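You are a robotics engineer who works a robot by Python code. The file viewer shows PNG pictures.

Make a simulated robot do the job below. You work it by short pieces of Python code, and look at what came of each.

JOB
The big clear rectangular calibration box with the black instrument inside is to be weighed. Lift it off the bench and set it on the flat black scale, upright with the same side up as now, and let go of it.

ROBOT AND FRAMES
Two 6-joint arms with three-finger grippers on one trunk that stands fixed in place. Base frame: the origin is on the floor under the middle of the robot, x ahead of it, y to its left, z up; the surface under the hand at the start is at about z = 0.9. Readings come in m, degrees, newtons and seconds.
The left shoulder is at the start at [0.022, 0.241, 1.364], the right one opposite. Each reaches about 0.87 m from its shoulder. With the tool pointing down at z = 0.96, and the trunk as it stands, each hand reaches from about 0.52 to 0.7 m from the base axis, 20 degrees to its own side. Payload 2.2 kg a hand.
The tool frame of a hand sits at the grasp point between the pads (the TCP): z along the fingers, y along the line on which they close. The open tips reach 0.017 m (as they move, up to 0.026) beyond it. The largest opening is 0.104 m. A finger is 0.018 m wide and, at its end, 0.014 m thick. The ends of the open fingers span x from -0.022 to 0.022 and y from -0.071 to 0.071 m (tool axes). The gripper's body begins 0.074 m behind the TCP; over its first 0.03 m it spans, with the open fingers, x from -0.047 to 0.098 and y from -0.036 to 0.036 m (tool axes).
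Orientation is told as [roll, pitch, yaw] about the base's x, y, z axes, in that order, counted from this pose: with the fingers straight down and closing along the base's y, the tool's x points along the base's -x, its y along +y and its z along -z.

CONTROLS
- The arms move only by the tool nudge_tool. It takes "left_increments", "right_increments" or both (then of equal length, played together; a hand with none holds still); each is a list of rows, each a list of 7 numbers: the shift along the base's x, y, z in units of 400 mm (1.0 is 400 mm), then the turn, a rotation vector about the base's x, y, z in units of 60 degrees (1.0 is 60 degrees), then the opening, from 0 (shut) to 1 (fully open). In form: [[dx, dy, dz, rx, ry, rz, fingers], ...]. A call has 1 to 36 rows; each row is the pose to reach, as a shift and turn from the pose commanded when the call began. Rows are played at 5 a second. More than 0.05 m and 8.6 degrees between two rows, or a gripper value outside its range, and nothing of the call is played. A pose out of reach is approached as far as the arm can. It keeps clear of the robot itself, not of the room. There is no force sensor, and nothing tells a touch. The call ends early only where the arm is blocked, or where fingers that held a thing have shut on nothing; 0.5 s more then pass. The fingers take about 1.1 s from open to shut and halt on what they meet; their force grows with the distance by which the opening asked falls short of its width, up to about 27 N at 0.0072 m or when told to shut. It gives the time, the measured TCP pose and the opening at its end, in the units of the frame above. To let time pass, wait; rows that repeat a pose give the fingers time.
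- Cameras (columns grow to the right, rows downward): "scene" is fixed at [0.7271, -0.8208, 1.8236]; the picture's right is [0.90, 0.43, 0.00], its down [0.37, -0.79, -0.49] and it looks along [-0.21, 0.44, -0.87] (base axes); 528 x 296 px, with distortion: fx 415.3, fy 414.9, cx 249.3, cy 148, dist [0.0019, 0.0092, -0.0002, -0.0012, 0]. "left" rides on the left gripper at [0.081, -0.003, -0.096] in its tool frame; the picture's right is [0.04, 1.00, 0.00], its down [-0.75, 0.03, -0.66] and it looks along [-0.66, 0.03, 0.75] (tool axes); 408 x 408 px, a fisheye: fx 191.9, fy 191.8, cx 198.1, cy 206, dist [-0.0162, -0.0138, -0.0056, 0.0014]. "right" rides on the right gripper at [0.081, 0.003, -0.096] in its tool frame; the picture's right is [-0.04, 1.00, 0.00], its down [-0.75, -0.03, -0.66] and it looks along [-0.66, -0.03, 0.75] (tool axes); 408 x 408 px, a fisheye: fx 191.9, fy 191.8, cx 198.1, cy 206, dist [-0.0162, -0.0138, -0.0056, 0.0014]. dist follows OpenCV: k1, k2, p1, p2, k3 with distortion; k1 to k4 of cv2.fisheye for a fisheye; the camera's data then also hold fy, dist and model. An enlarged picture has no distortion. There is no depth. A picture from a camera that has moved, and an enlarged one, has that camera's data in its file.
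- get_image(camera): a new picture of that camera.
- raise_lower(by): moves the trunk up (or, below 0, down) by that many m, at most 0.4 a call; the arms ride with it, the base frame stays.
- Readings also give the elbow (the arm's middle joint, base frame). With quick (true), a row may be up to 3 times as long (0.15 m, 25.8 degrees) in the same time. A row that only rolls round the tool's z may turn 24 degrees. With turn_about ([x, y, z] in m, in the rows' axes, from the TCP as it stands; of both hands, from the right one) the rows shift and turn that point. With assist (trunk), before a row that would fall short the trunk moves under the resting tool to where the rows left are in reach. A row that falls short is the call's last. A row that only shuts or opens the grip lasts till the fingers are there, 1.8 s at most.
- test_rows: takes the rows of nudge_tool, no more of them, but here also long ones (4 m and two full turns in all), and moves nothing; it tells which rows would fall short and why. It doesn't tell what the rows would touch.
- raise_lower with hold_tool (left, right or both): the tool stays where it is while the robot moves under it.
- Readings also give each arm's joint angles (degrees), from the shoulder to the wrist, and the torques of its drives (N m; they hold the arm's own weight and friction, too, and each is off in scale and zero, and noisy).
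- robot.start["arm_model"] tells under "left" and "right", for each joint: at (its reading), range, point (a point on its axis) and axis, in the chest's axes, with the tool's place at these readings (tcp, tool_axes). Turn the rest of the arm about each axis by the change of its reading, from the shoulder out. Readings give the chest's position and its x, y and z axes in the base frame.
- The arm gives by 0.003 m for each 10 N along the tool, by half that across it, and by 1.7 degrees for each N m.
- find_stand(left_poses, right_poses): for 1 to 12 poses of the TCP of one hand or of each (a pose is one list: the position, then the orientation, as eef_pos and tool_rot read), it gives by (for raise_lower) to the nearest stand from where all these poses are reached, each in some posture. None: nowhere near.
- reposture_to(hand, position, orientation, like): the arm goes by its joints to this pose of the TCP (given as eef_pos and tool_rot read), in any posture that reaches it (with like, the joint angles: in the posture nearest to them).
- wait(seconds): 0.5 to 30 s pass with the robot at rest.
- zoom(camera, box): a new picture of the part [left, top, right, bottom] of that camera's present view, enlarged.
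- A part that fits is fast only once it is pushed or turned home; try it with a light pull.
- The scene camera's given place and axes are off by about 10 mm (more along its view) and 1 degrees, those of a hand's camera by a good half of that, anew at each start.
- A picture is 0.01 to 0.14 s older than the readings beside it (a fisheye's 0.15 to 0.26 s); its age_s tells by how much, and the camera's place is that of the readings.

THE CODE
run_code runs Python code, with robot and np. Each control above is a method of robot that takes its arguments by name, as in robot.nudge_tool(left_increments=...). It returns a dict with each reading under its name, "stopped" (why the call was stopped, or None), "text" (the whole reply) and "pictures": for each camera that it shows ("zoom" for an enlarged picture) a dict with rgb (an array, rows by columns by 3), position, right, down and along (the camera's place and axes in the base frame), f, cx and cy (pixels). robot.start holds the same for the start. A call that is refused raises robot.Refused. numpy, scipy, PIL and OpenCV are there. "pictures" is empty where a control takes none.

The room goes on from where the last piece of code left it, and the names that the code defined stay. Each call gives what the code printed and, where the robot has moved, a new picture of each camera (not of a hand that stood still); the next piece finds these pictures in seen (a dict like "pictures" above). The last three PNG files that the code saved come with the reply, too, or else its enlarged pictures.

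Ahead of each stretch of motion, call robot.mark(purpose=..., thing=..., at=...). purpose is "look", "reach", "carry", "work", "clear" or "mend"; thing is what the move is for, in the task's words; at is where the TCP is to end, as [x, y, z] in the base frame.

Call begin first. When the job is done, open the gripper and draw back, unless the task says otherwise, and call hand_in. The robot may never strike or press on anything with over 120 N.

Request:
begin()

```text
The code runs in /workdir/runs/start0.
time_s: 0.0
left_eef_pos: [0.6147, 0.2418, 1.0736]
left_tool_rot: [0.0, 0.0, 0.0]
left_width: 0.1043
left_joint angles: [53.3, 0.0, 0.0, 62.2, 0.0, -115.0, 0.0]
left_joint torques: [20.5, 0.55, -0.64, 8.19, -0.05, -0.26, -0.28]
left_elbow: [0.3136, 0.2428, 1.1815]
right_eef_pos: [0.381, -0.5217, 1.1732]
right_tool_rot: [0.1, 0.0, 0.0]
right_width: 0.1041
right_joint angles: [-12.1, 109.6, 0.0, 103.8, 106.1, -73.1, 13.6]
right_joint torques: [8.31, 11.05, 0.57, -2.91, -0.02, -0.07, 0.09]
right_elbow: [0.0776, -0.5642, 1.4707]
trunk travel left (down, up): [-0.556, 0.186]
chest position: [0.0042, 0.0006, 1.3635]
chest axes: [[1.0, 0.0, -0.0096], [0.0, 1.0, 0.0002], [0.0096, -0.0002, 1.0]]
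at 0 s; pictures: scene, right, left
```

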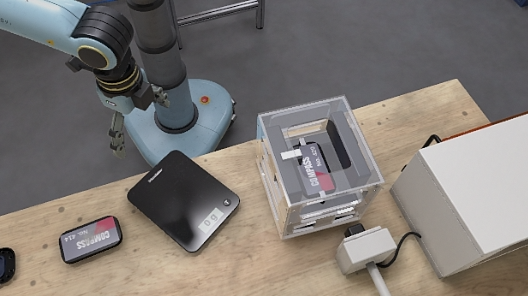

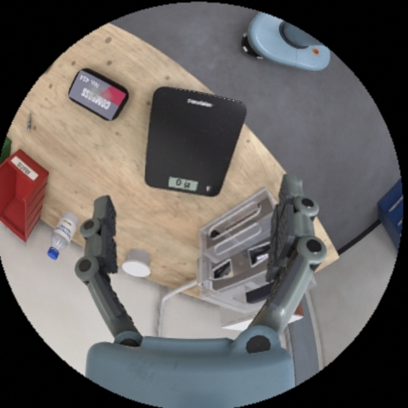

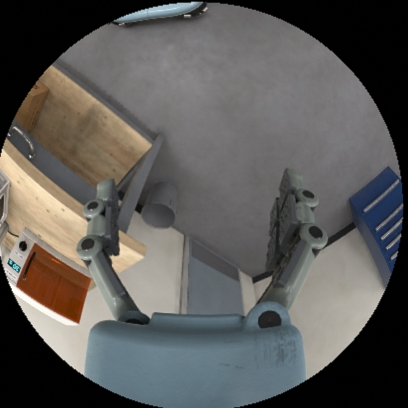

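```python
import numpy as np, cv2
from PIL import Image
print(robot.start.keys())
for k,v in robot.start['pictures'].items():
    print(k,{a:b for a,b in v.items() if a!='rgb'})
print(robot.start['arm_model'])
z1=robot.zoom(camera='scene',box=[240,85,400,245])
p=z1['pictures']['zoom']
print({a:b for a,b in p.items() if a!='rgb'},p['rgb'].shape)
z2=robot.zoom(camera='right',box=[180,170,330,320])
z3=robot.zoom(camera='scene',box=[110,130,250,270])
```

```text
dict_keys(['stopped', 'text', 'time_s', 'left_eef_pos', 'left_tool_rot', 'left_width', 'left_joint angles', 'left_joint torques', 'left_elbow', 'right_eef_pos', 'right_tool_rot', 'right_width', 'right_joint angles', 'right_joint torques', 'right_elbow', 'trunk travel left (down, up)', 'chest position', 'chest axes', 'pictures', 'arm_model'])
scene {'position': array([ 0.7271, -0.8208,  1.8236]), 'right': array([0.9036, 0.4284, 0.    ]), 'down': array([ 0.3738, -0.7883, -0.4888]), 'along': array([-0.2094,  0.4417, -0.8724]), 'f': 415.3, 'cx': 249.3, 'cy': 148.0, 'fy': 414.9, 'dist': array([ 0.0019,  0.0092, -0.0002, -0.0012,  0.    ]), 'model': 'radial', 'age_s': 0.053}
right {'position': array([ 0.2995, -0.5182,  1.2688]), 'right': array([ 3.980e-02,  9.992e-01, -7.000e-04]), 'down': array([ 0.754 , -0.0296,  0.6561]), 'along': array([ 0.6556, -0.0266, -0.7546]), 'f': 191.9, 'cx': 198.1, 'cy': 206.0, 'fy': 191.8, 'dist': array([-0.0162, -0.0138, -0.0056,  0.0014]), 'model': 'fisheye', 'age_s': 0.193}
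left {'position': array([0.5329, 0.2359, 1.1699]), 'right': array([-4.060e-02,  9.992e-01,  5.000e-04]), 'down': array([0.7541, 0.0303, 0.6561]), 'along': array([ 0.6556,  0.0269, -0.7546]), 'f': 191.9, 'cx': 198.1, 'cy': 206.0, 'fy': 191.8, 'dist': array([-0.0162, -0.0138, -0.0056,  0.0014]), 'model': 'fisheye', 'age_s': 0.18}
{'left': {'at': [53.3, 0.0, 0.0, 62.19, 0.0, -114.96, -0.02], 'range': [[-66.0, 170.0], [-23.0, 147.0], [0.0, 0.0], [2.0, 144.0], [-164.0, 164.0], [-115.0, 115.0], [-172.0, 172.0]], 'point': [[0.0195, 0.1704, 0.0002], [0.0195, 0.2414, 0.0002], [0.102, 0.2414, -0.0613], [0.3129, 0.2414, -0.1804], [0.4175, 0.2414, -0.1642], [0.6119, 0.2414, -0.0714], [0.6124, 0.2414, -0.1264]], 'axis': [[0.0, -1.0, 0.0002], [0.5974, 0.0001, 0.802], [0.0, 0.0, 0.0], [0.0001, -1.0, 0.0001], [-0.9025, -0.0001, -0.4306], [0.0001, -1.0, 0.0], [-0.0095, 0.0, 1.0]], 'slides': [False, False, False, False, False, False, False], 'tcp': [0.6139, 0.2414, -0.2836], 'tool_axes': [[-1.0, 0.0002, -0.0095], [0.0002, 1.0, 0.0], [0.0095, 0.0, -1.0]]}, 'right': {'at': [-12.12, 109.63, 0.0, 103.81, 106.14, -73.08, 13.58], 'range': [[-66.0, 170.0], [-23.0, 147.0], [0.0, 0.0], [2.0, 144.0], [-164.0, 164.0], [-115.0, 115.0], [-172.0, 172.0]], 'point': [[0.0195, -0.17, 0.0003], [0.0195, -0.241, 0.0003], [0.0267, -0.338, 0.0341], [0.0734, -0.5642, 0.1067], [0.1771, -0.5693, 0.0863], [0.378, -0.5209, 0.0255], [0.3786, -0.5209, -0.0295]], 'axis': [[0.0, -1.0, 0.0002], [-0.9778, 0.0, 0.2096], [0.0, 0.0, 0.0], [0.1975, 0.336, 0.9209], [0.9327, 0.2247, -0.282], [0.2349, -0.972, 0.0025], [0.0098, -0.0002, -1.0]], 'slides': [False, False, False, False, False, False, False], 'tcp': [0.3801, -0.5209, -0.1866], 'tool_axes': [[-1.0, -0.0001, -0.0098], [-0.0001, 1.0, -0.0002], [0.0098, -0.0002, -1.0]]}}
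{'position': array([ 0.7271, -0.8208,  1.8236]), 'right': array([0.9036, 0.4284, 0.    ]), 'down': array([ 0.3738, -0.7883, -0.4888]), 'along': array([-0.2094,  0.4417, -0.8724]), 'f': 767.9, 'cx': 133.0, 'cy': 116.5, 'age_s': 0.053} (296, 528, 3)
at 0 s; pictures: 002_zoom.png, 003_zoom.png, 004_zoom.png
```

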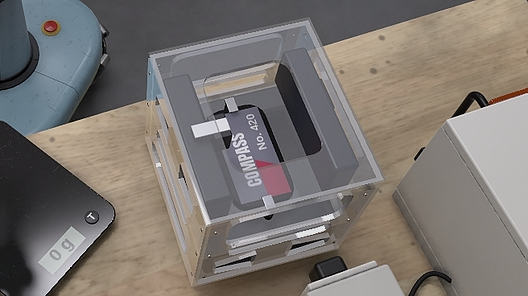

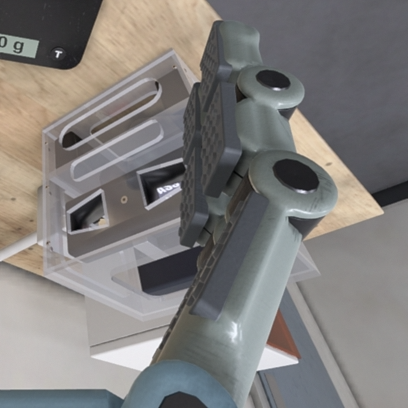

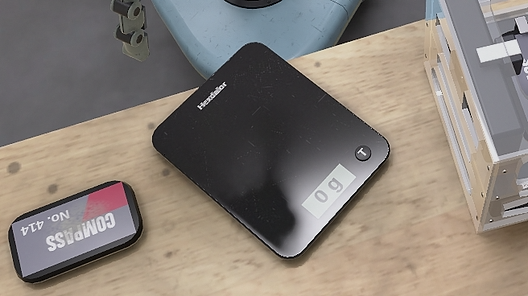

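```python
def Z(cam,box,name=None,scale=2):
    r=robot.zoom(camera=cam,box=box); p=r['pictures']['zoom']
    if name:
        im=Image.fromarray(p['rgb']); im=im.resize((im.width*scale,im.height*scale),Image.LANCZOS); im.save(name)
    return p
za=Z('scene',[250,90,390,170],'a.png')
zb=Z('scene',[250,165,390,245],'b.png')
zc=Z('scene',[250,120,390,200],'c.png')
for p in (za,zb,zc): print({a:b for a,b in p.items() if a!='rgb'},p['rgb'].shape)
```

```text
{'position': array([ 0.7271, -0.8208,  1.8236]), 'right': array([0.9036, 0.4284, 0.    ]), 'down': array([ 0.3738, -0.7883, -0.4888]), 'along': array([-0.2094,  0.4417, -0.8724]), 'f': 1534.0, 'cx': 2.5, 'cy': 214.6, 'age_s': 0.053} (296, 528, 3)
{'position': array([ 0.7271, -0.8208,  1.8236]), 'right': array([0.9036, 0.4284, 0.    ]), 'down': array([ 0.3738, -0.7883, -0.4888]), 'along': array([-0.2094,  0.4417, -0.8724]), 'f': 1535.6, 'cx': 2.2, 'cy': -63.0, 'age_s': 0.053} (296, 528, 3)
{'position': array([ 0.7271, -0.8208,  1.8236]), 'right': array([0.9036, 0.4284, 0.    ]), 'down': array([ 0.3738, -0.7883, -0.4888]), 'along': array([-0.2094,  0.4417, -0.8724]), 'f': 1534.0, 'cx': 2.5, 'cy': 103.6, 'age_s': 0.053} (296, 528, 3)
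at 0 s; pictures: a.png, b.png, c.png
```

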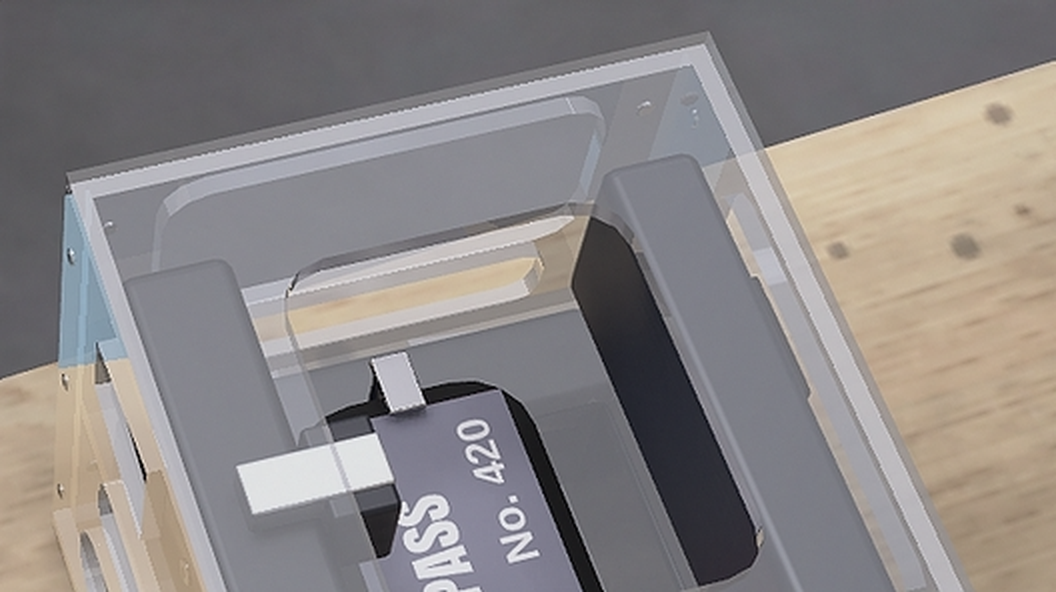

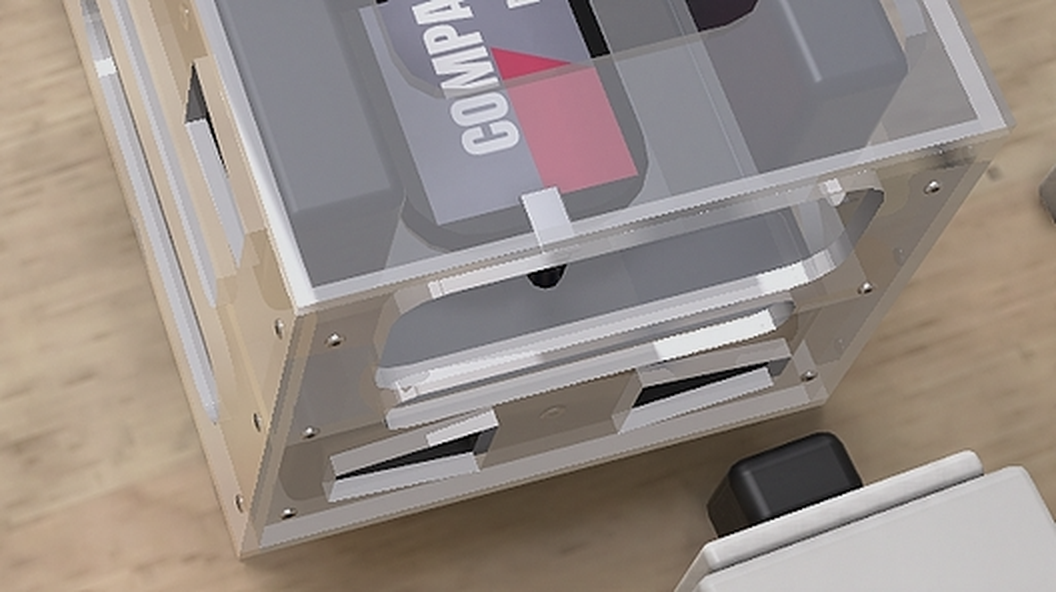

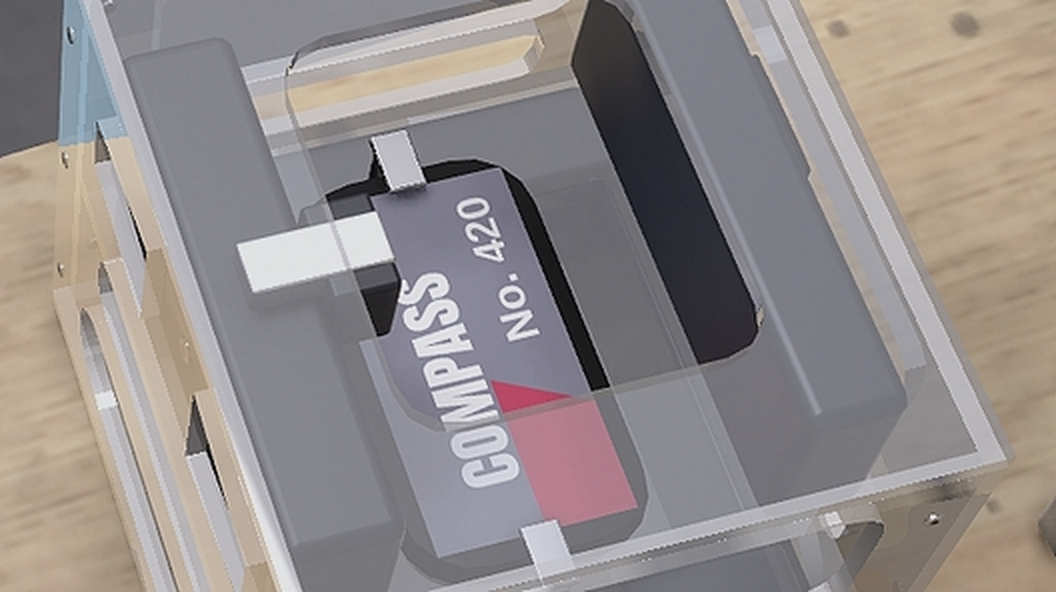

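```python
ra=Z('right',[190,175,280,265],'a.png')
rb=Z('right',[190,235,280,325],'b.png')
rc=Z('right',[130,75,260,205],'c.png')
for p in (ra,rb,rc): print({a:b for a,b in p.items() if a!='rgb'},p['rgb'].shape)
```

```text
{'position': array([ 0.2995, -0.5182,  1.2688]), 'right': array([ 3.980e-02,  9.992e-01, -7.000e-04]), 'down': array([ 0.754 , -0.0296,  0.6561]), 'along': array([ 0.6556, -0.0266, -0.7546]), 'f': 787.6, 'cx': 34.1, 'cy': 138.1, 'age_s': 0.193} (408, 408, 3)
{'position': array([ 0.2995, -0.5182,  1.2688]), 'right': array([ 3.980e-02,  9.992e-01, -7.000e-04]), 'down': array([ 0.754 , -0.0296,  0.6561]), 'along': array([ 0.6556, -0.0266, -0.7546]), 'f': 640.2, 'cx': 45.5, 'cy': -98.0, 'age_s': 0.193} (408, 408, 3)
{'position': array([ 0.2995, -0.5182,  1.2688]), 'right': array([ 3.980e-02,  9.992e-01, -7.000e-04]), 'down': array([ 0.754 , -0.0296,  0.6561]), 'along': array([ 0.6556, -0.0266, -0.7546]), 'f': 465.4, 'cx': 214.7, 'cy': 410.3, 'age_s': 0.193} (408, 408, 3)
at 0 s; pictures: a.png, b.png, c.png
```

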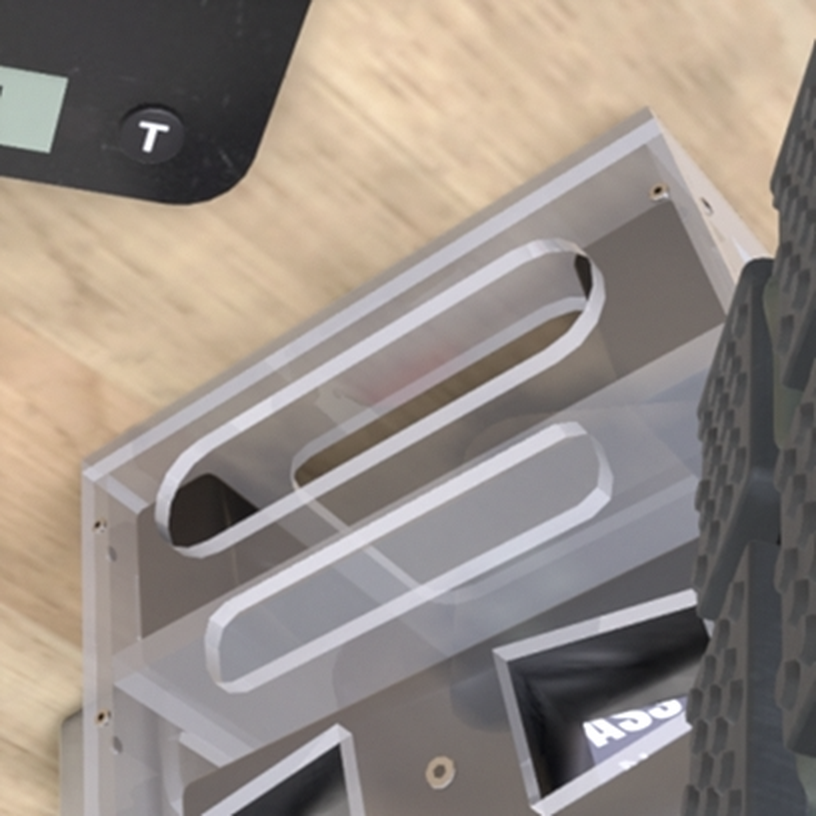

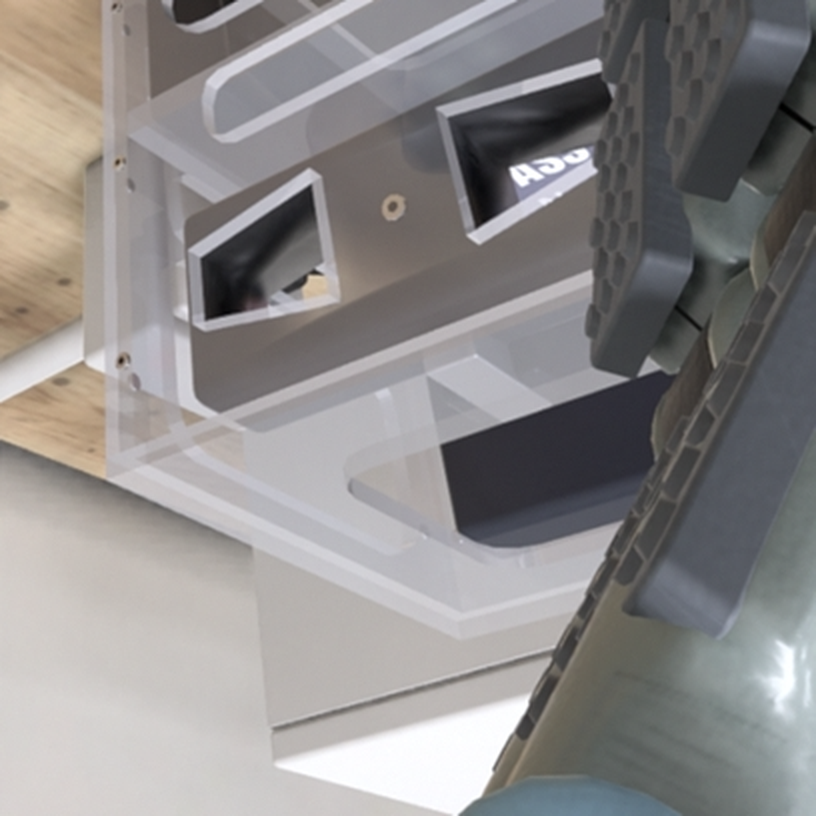

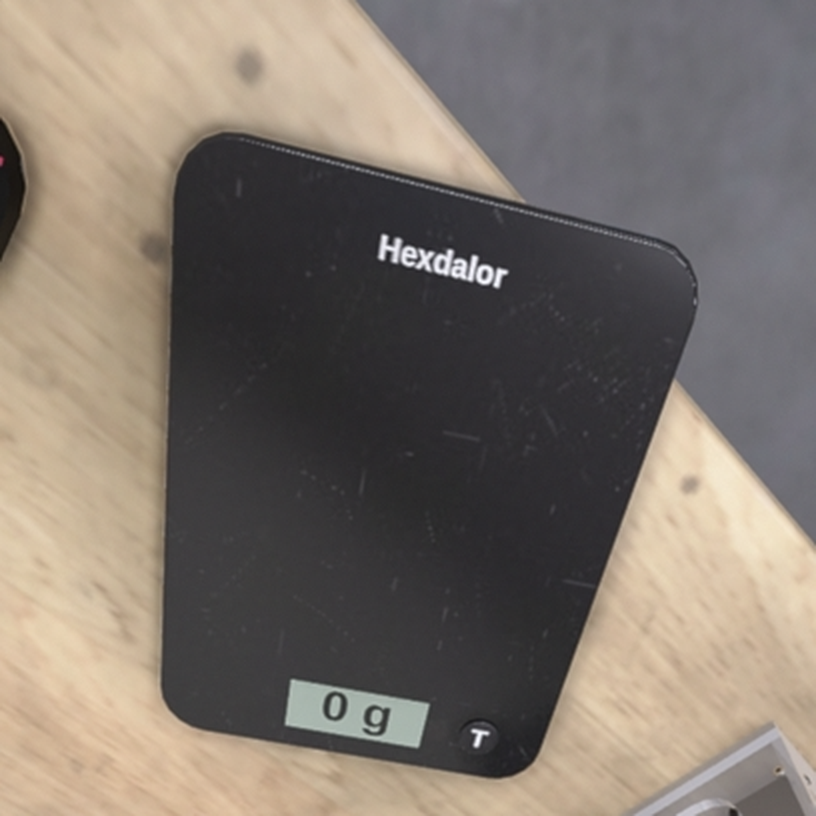

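```python
def ray(p,u,v,s=1):
    u=(u+0.5)/s-0.5; v=(v+0.5)/s-0.5
    if 'model' in p:
        K=np.array([[p['f'],0,p['cx']],[0,p['fy'],p['cy']],[0,0,1]])
        pt=np.array([[[u,v]]],float)
        if p['model']=='fisheye': x,y=cv2.fisheye.undistortPoints(pt,K,np.array(p['dist']))[0,0]
        else: x,y=cv2.undistortPoints(pt,K,np.array(p['dist']))[0,0]
    else:
        x=(u-p['cx'])/p['f']; y=(v-p['cy'])/p['f']
    d=p['right']*x+p['down']*y+p['along']
    return np.array(p['position']),d/np.linalg.norm(d)
def tri(*rs):
    A=np.zeros((3,3));b=np.zeros(3)
    for o,d in rs:
        M=np.eye(3)-np.outer(d,d);A+=M;b+=M@o
    x=np.linalg.solve(A,b)
    return x,[np.linalg.norm(np.cross(x-o,d)) for o,d in rs]
def onz(r,z):
    o,d=r; return o+d*(z-o[2])/d[2]
np.set_printoptions(precision=4,suppress=True)
zs=Z('scene',[115,145,250,255],'a.png')
zs2=Z('scene',[170,190,250,255],'b.png')
z3p=z3['pictures']['zoom']
print('A0',tri(ray(za,53,522,2),ray(ra,650,107,2)))
print('D0',tri(ray(zb,243,560,2),ray(ra,82,460,2)))
print('D1',tri(ray(zb,297,316,2),ray(rb,107,478,2)))
print('C1',tri(ray(zb,1015,125,2),ray(rb,460,639,2)))
print('T',tri(ray(z3p,363,153),ray(rc,479,738,2)))
lz=Z('left',[0,150,130,330],'c.png')
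```

```text
A0 (array([ 0.5407, -0.3833,  0.9269]), [np.float64(0.007500568512812847), np.float64(0.007500568512812913)])
D0 (array([ 0.6777, -0.537 ,  0.9195]), [np.float64(0.008372694518207139), np.float64(0.00837269451820704)])
D1 (array([ 0.6761, -0.5364,  1.119 ]), [np.float64(0.00802195686799007), np.float64(0.008021956867990019)])
C1 (array([ 0.8185, -0.4147,  1.1197]), [np.float64(0.0053844033497397375), np.float64(0.005384403349739895)])
T (array([ 0.5326, -0.5149,  0.942 ]), [np.float64(0.008814423551008957), np.float64(0.008814423551009054)])
at 0 s; pictures: a.png, b.png, c.png
```

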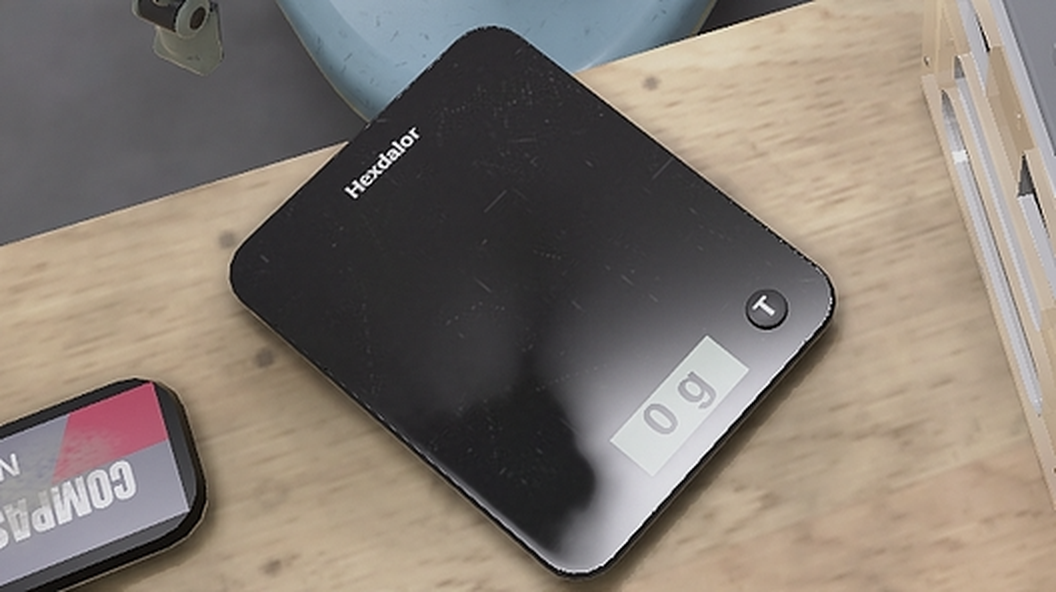

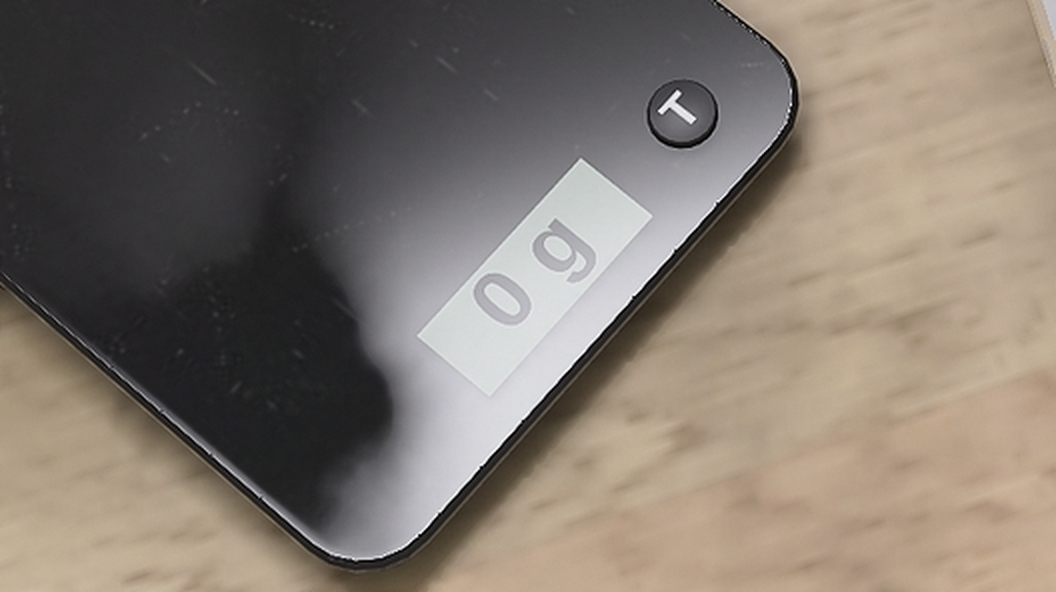

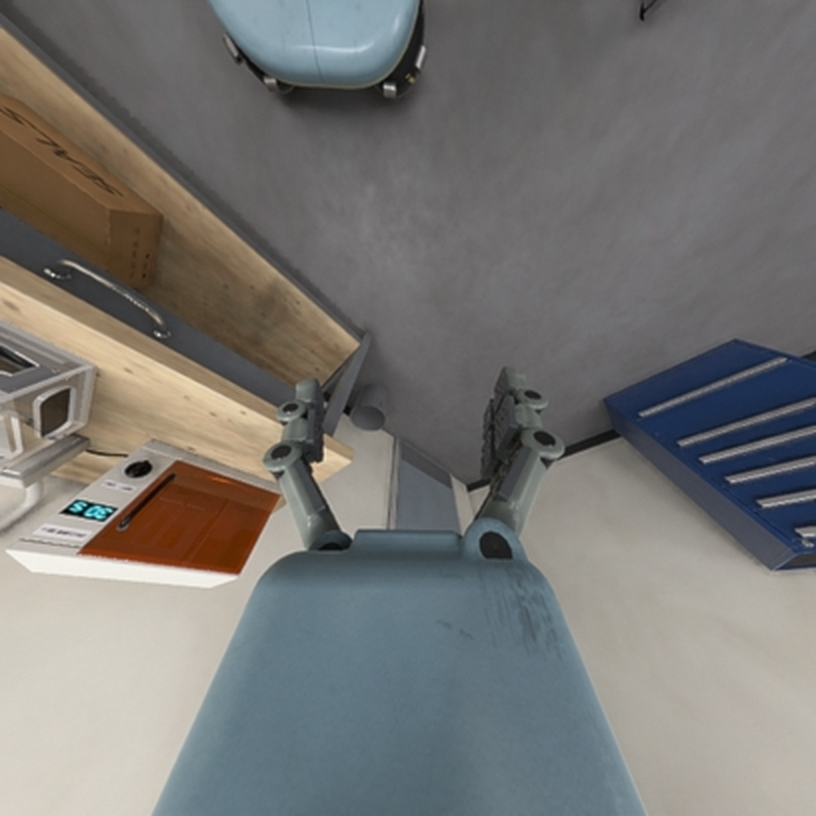

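```python
try:
    lz=Z('left',[0,170,40,235],'a.png')
    print({a:b for a,b in lz.items() if a!='rgb'})
except Exception as e: print(e)
zg=Z('scene',[60,50,200,165],'b.png')
r=robot.get_image(camera='right'); R0=r['pictures']['right']
Image.fromarray(R0['rgb']).resize((1224,1224),Image.LANCZOS).save('c.png')
```

```text
{'position': array([0.5329, 0.2359, 1.1699]), 'right': array([-0.0406,  0.9992,  0.0005]), 'down': array([0.7541, 0.0303, 0.6561]), 'along': array([ 0.6556,  0.0269, -0.7546]), 'f': 497.8, 'cx': 963.9, 'cy': 221.7, 'age_s': 0.18}
at 0 s; pictures: a.png, b.png, c.png
```

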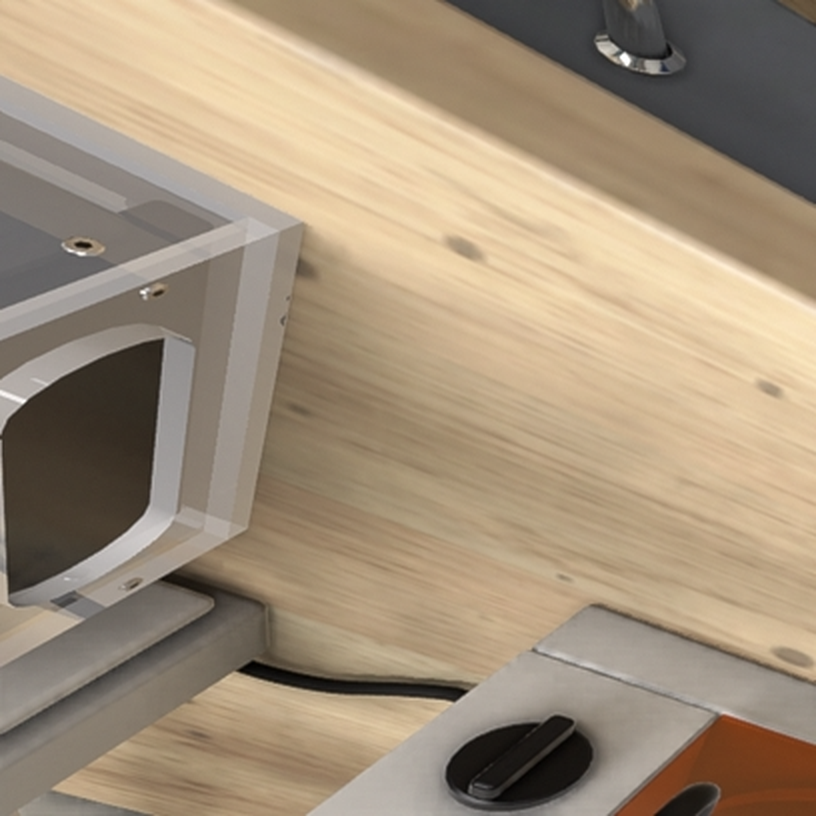

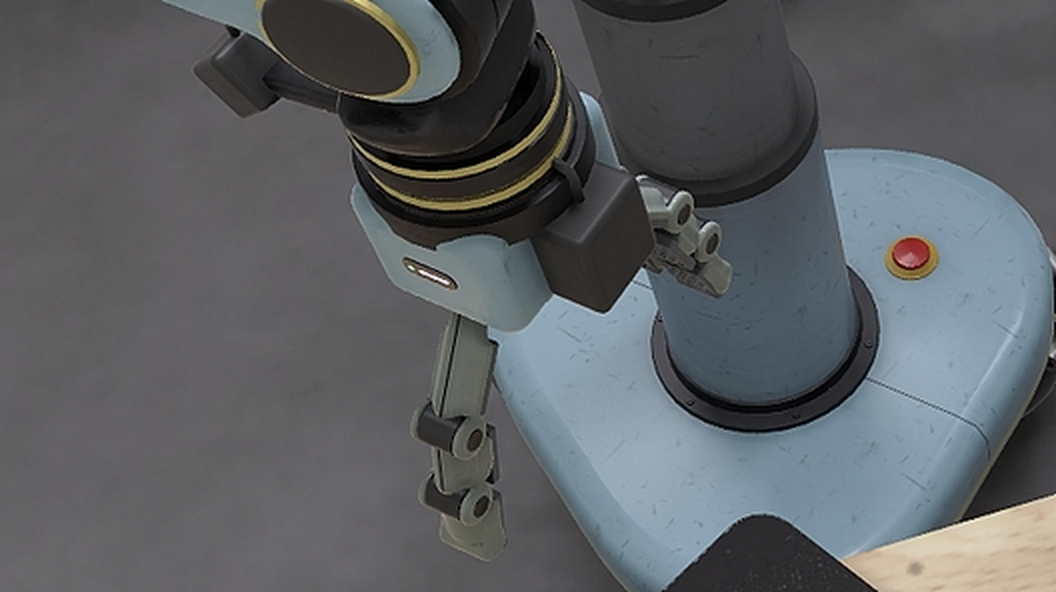

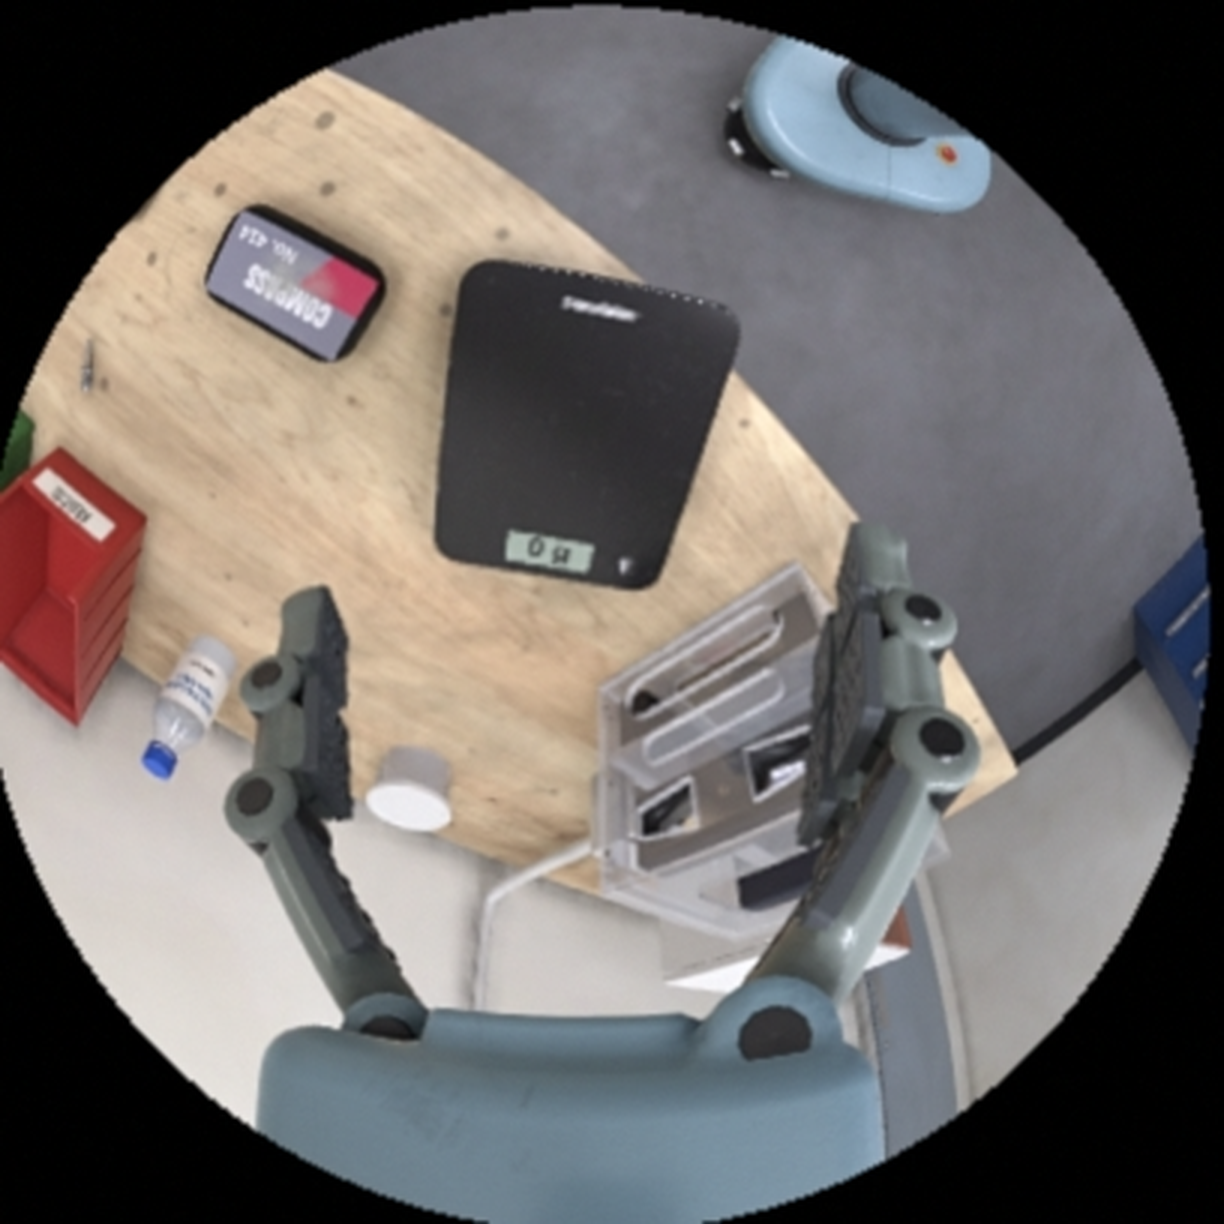

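```python
from scipy.optimize import least_squares
from scipy.spatial.transform import Rotation as Rot
obs={ # name: list of (cam, pic, u,v, s)
'T':[('s',zs2,681,111,2),('r',rc,479,738,2)],
'd1':[('s',zs2,582,157,2),('r',rc,429,703,2)],
'd2':[('s',zs2,653,215,2),('r',rc,420,747,2)],
'd3':[('s',zs2,490,395,2),('r',rc,285,725,2)],
'd4':[('s',zs2,416,336,2),('r',rc,290,680,2)],
'k1':[('s',zs,227,239,2),('r',rc,248,65,2)],
'k2':[('s',zs,651,83,2),('r',rc,690,485,2)],
's1':[('s',zb,279,327,2),('r',rb,124,360,2)],
's2':[('s',zb,257,421,2),('r',ra,103,717,2)],
's3':[('s',zb,239,503,2),('r',ra,99,526,2)],
's4':[('s',za,60,490,2),('r',ra,658,192,2)],
's5':[('s',zc,186,344,2),('r',ra,440,772,2)],
'A0':[('s',za,53,522,2),('r',ra,650,107,2)],
'D0':[('s',zb,243,560,2),('r',ra,82,460,2)],
'D1':[('s',zb,297,316,2),('r',rb,107,478,2)],
'C1':[('s',zb,1015,125,2),('r',rb,460,639,2)],
'A1':[('s',za,66,173,2)],
'B1':[('s',za,709,31,2)],
'C0':[('s',zb,827,403,2),('l',lz,248,527,2)],
'B0':[('l',lz,305,224,2)],
}
def cam(p,c):
    Rm=np.array([p['right'],p['down'],p['along']]).T
    U,_,Vt=np.linalg.svd(Rm);Rm=U@Vt
    return np.array(p['position'])+Rm@c[:3], Rm@Rot.from_rotvec(c[3:]).as_matrix()
def cray(p,c,u,v,s=1):
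    o,Rm=cam(p,c); q=dict(p); q.update(position=o,right=Rm[:,0],down=Rm[:,1],along=Rm[:,2]); return ray(q,u,v,s)
def proj(p,c,X,s=1):
    o,Rm=cam(p,c); x=(np.atleast_2d(X)-o)@Rm
    if p.get('model')=='fisheye':
        r=np.hypot(x[:,0],x[:,1]); th=np.arctan2(r,x[:,2]); k=p['dist']
        td=th*(1+k[0]*th**2+k[1]*th**4+k[2]*th**6+k[3]*th**8)
        uv=np.c_[p['f']*td*x[:,0]/r+p['cx'],p['fy']*td*x[:,1]/r+p['cy']]
    else: uv=np.c_[p['f']*x[:,0]/x[:,2]+p['cx'],p['f']*x[:,1]/x[:,2]+p['cy']]
    return (uv+0.5)*s-0.5
sg={'A':(-1,1),'B':(1,1),'C':(1,-1),'D':(-1,-1)}
def boxpt(b,n):
    cx,cy,z0,yaw,w,l,h=b; a,bb=sg[n[0]]
    u=np.array([np.cos(yaw),np.sin(yaw),0]);v=np.array([-np.sin(yaw),np.cos(yaw),0])
    return np.array([cx,cy,z0+h*int(n[1])])+u*a*w/2+v*bb*l/2
def BA(obs):
    free=[n for n in obs if not(n[0] in 'ABCD' and len(n)==2)]
    x0=np.r_[np.zeros(18),[0.68,-0.40,0.92,np.radians(41),0.187,0.205,0.2],np.concatenate([tri(*[ray(*o[1:]) for o in obs[n]])[0] for n in free])]
    def un(x):
        C={'s':x[:6],'r':x[6:12],'l':x[12:18]}; b=x[18:25]
        P={n:x[25+3*i:28+3*i] for i,n in enumerate(free)}
        for n in obs:
            if n not in P: P[n]=boxpt(b,n)
        return C,b,P
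    def res(x):
        C,b,P=un(x); r=[]
        for n in obs:
            for c,p,u,v,s in obs[n]:
                o,d=cray(p,C[c],u,v,s); r+=list(np.cross(P[n]-o,d)/0.0007)
        r+=list(C['s']/np.r_[.008,.008,.015,[np.radians(.7)]*3])
        for c in 'rl': r+=list(C[c]/np.r_[.004,.004,.006,[np.radians(.4)]*3])
        for n in P:
            if n[0]=='k': r.append((P[n][2]-b[2])/0.0005)
            if n[0]=='d': r.append((P[n][2]-P['d1'][2])/0.0003)
        return np.array(r)
    s=least_squares(res,x0,loss='soft_l1',x_scale=0.01)
    cov=np.linalg.inv(s.jac.T@s.jac)
    return un(s.x)+(s,np.sqrt(np.diag(cov)))
C,b,P,s,sd=BA(obs)
print(s.cost); 
for c in C: print(c,C[c][:3],np.degrees(C[c][3:]))
print(b,np.degrees(b[3]),sd[18:25])
for n in P: print(n,P[n],[round(1000*np.linalg.norm(np.cross(P[n]-cray(o[1],C[o[0]],*o[2:])[0],cray(o[1],C[o[0]],*o[2:])[1])),1) for o in obs[n]])
```

```text
8.091898424487788
s [0.016  0.0006 0.0038] [ 0.2338  0.0943 -0.0946]
r [-0.0004 -0.0025 -0.0002] [ 0.1462 -0.1262 -0.1042]
l [-0.0004  0.0011 -0.0031] [-0.1681 -0.4992 -0.1047]
[ 0.6923 -0.3887  0.9088  0.7081  0.1903  0.211   0.2052] 40.57011093397747 [0.0052 0.0038 0.0051 0.0054 0.002  0.0021 0.0023]
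T [ 0.5415 -0.5077  0.9292] [np.float64(0.2), np.float64(0.2)]
d1 [ 0.5239 -0.529   0.9271] [np.float64(0.3), np.float64(0.3)]
d2 [ 0.5472 -0.5345  0.9271] [np.float64(0.4), np.float64(0.4)]
d3 [ 0.5326 -0.5933  0.9272] [np.float64(0.2), np.float64(0.2)]
d4 [ 0.5093 -0.5879  0.9272] [np.float64(0.2), np.float64(0.3)]
k1 [ 0.3064 -0.5745  0.9088] [np.float64(0.1), np.float64(0.1)]
k2 [ 0.4388 -0.4246  0.9088] [np.float64(0.1), np.float64(0.1)]
s1 [ 0.6833 -0.5245  1.0818] [np.float64(0.1), np.float64(0.1)]
s2 [ 0.6831 -0.5251  1.0119] [np.float64(0.0), np.float64(0.0)]
s3 [ 0.6832 -0.5255  0.942 ] [np.float64(0.1), np.float64(0.1)]
s4 [ 0.5554 -0.376   0.9418] [np.float64(0.2), np.float64(0.2)]
s5 [ 0.6233 -0.4463  1.0681] [np.float64(0.9), np.float64(0.7)]
A0 [ 0.5514 -0.3705  0.9088] [np.float64(0.9), np.float64(0.4)]
D0 [ 0.6887 -0.5308  0.9088] [np.float64(0.4), np.float64(0.2)]
D1 [ 0.6887 -0.5308  1.114 ] [np.float64(1.6), np.float64(0.6)]
C1 [ 0.8333 -0.407   1.114 ] [np.float64(0.6), np.float64(0.2)]
A1 [ 0.5514 -0.3705  1.114 ] [np.float64(0.4)]
B1 [ 0.696  -0.2467  1.114 ] [np.float64(0.3)]
C0 [ 0.8333 -0.407   0.9088] [np.float64(0.2), np.float64(0.2)]
B0 [ 0.696  -0.2467  0.9088] [np.float64(0.1)]
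at 0 s; pictures: none, as the robot has not moved
```

```python
U=np.array([np.cos(b[3]),np.sin(b[3]),0]);V=np.array([-np.sin(b[3]),np.cos(b[3]),0]);W=np.array([0,0,1.]);O=b[:3].copy()
def rect(p,c,o,e1,e2,r1,r2,ppm=3.6,grid=20):
    a=np.arange(r1[0],r1[1],1/ppm); bb=np.arange(r2[1],r2[0],-1/ppm)
    A,B=np.meshgrid(a,bb); X=o+(A.reshape(-1,1)*e1+B.reshape(-1,1)*e2)/1000
    uv=proj(p,c,X).reshape(*A.shape,2).astype(np.float32)
    im=cv2.remap(p['rgb'],uv[...,0],uv[...,1],cv2.INTER_CUBIC); ov=im.copy()
    for g in range(int(np.ceil(r1[0]/grid))*grid,int(r1[1]),grid):
        x=int((g-r1[0])*ppm); cv2.line(ov,(x,0),(x,im.shape[0]),(0,255,0),1)
    for g in range(int(np.ceil(r2[0]/grid))*grid,int(r2[1]),grid):
        y=int((r2[1]-g)*ppm); cv2.line(ov,(0,y),(im.shape[1],y),(0,255,0),1)
    im=cv2.addWeighted(im,.8,ov,.2,0)
    for g in range(int(np.ceil(r1[0]/grid))*grid,int(r1[1]),grid):
        cv2.putText(im,str(g),(int((g-r1[0])*ppm)+2,12),0,.4,(255,255,0),1)
    for g in range(int(np.ceil(r2[0]/grid))*grid,int(r2[1]),grid):
        cv2.putText(im,str(g),(2,int((r2[1]-g)*ppm)-2),0,.4,(255,255,0),1)
    return im
zt=Z('scene',[250,92,390,210])
Image.fromarray(rect(zt,C['s'],O+W*b[6],U,V,(-125,125),(-125,125))).save('a.png')
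Image.fromarray(rect(zb,C['s'],O-V*b[5]/2,U,W,(-125,125),(-20,230))).save('b.png')
Image.fromarray(rect(zs,C['s'],np.array([0,0,P['d1'][2]]),np.array([1,0,0]),np.array([0,1,0]),(290,600),(-670,-400),3)).save('c.png')
```

```text
at 0 s; pictures: a.png, b.png, c.png
```

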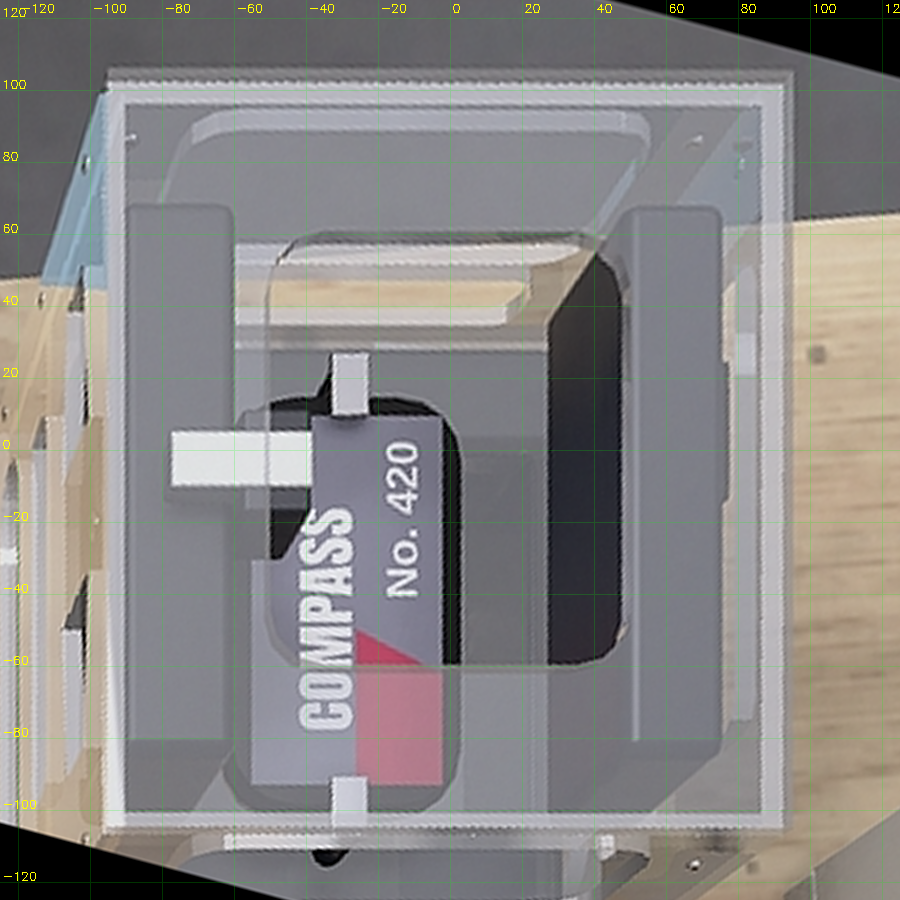

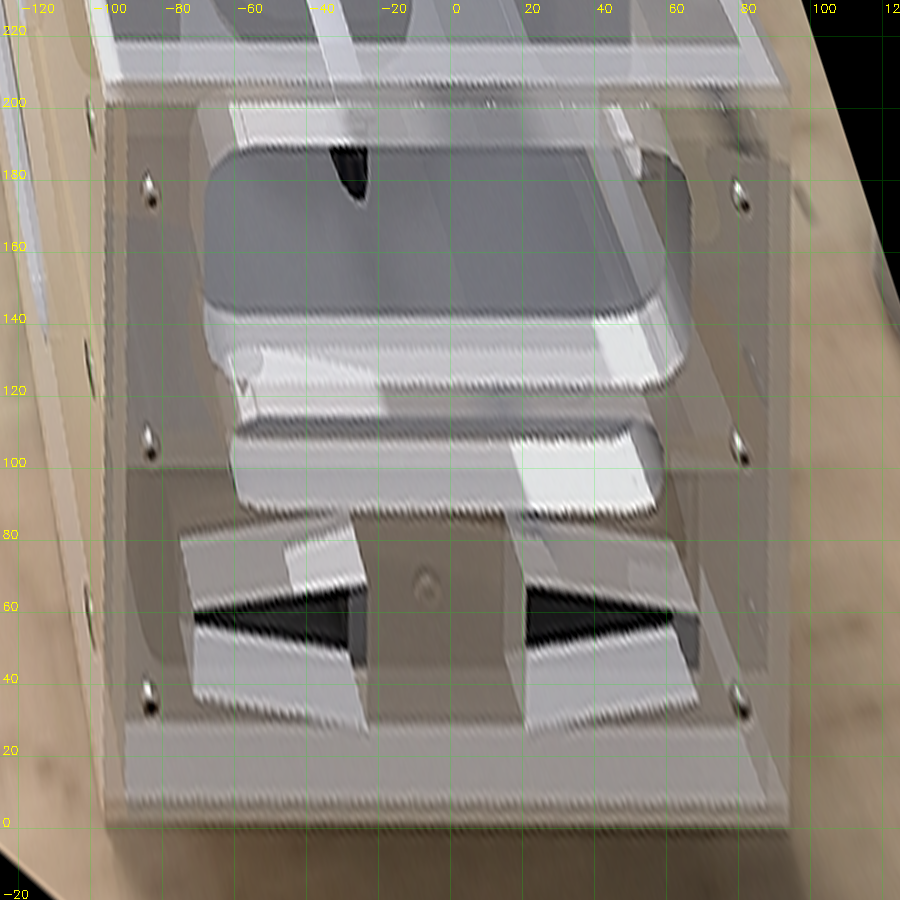

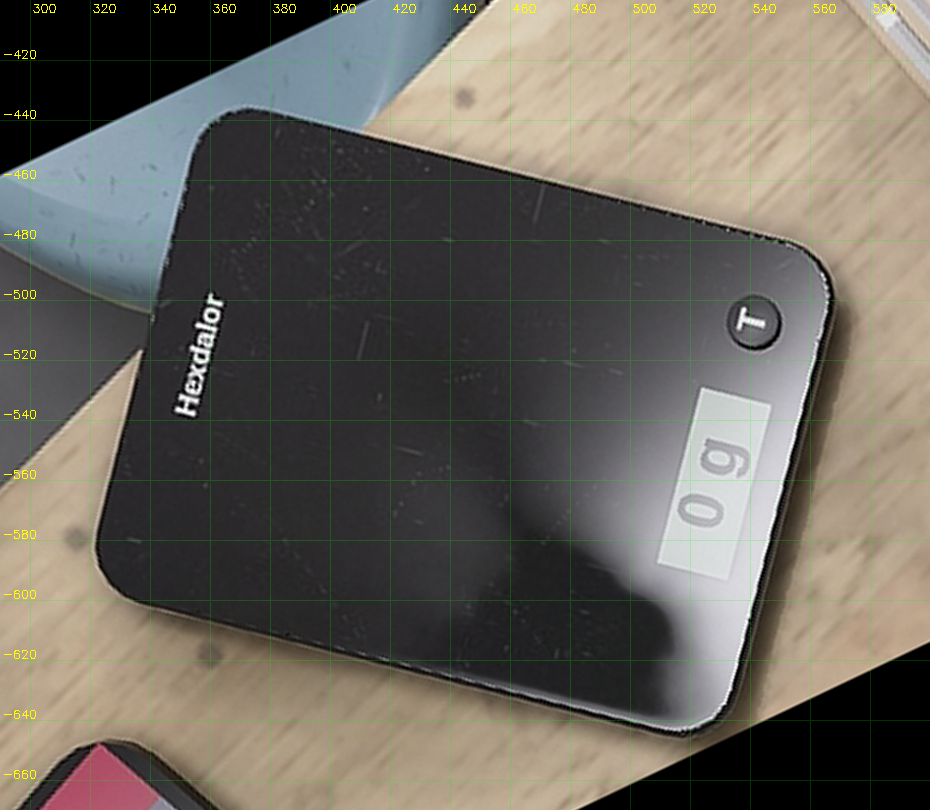

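```python
zk=Z('scene',[262,132,330,176],'a.png')
rs=Z('right',[190,180,290,310])
Image.fromarray(rect(rs,C['r'],O-U*b[4]/2,-V,W,(-125,125),(-20,230))).save('b.png')
lf=Z('left',[70,160,340,340],'c.png')
print({a:b for a,b in lf.items() if a!='rgb'})
g=O-U*0.07+W*(b[6]-0.02)
for yaw in (40.57-90,40.57+90):
    print(yaw,robot.find_stand(right_poses=[list(g)+[0,0,yaw],list(g+W*0.07)+[0,0,yaw]])['text'])
g2=O+U*0.07+W*(b[6]-0.02)
print(robot.find_stand(right_poses=[list(g2)+[0,0,-49.4]])['text'])
```

```text
{'position': array([0.5329, 0.2359, 1.1699]), 'right': array([-0.0406,  0.9992,  0.0005]), 'down': array([0.7541, 0.0303, 0.6561]), 'along': array([ 0.6556,  0.0269, -0.7546]), 'f': 171.6, 'cx': 184.6, 'cy': 125.1, 'age_s': 0.18}
-49.43 by: None
130.57 by: None
by: None
at 0 s; pictures: scene, a.png, b.png, c.png
```

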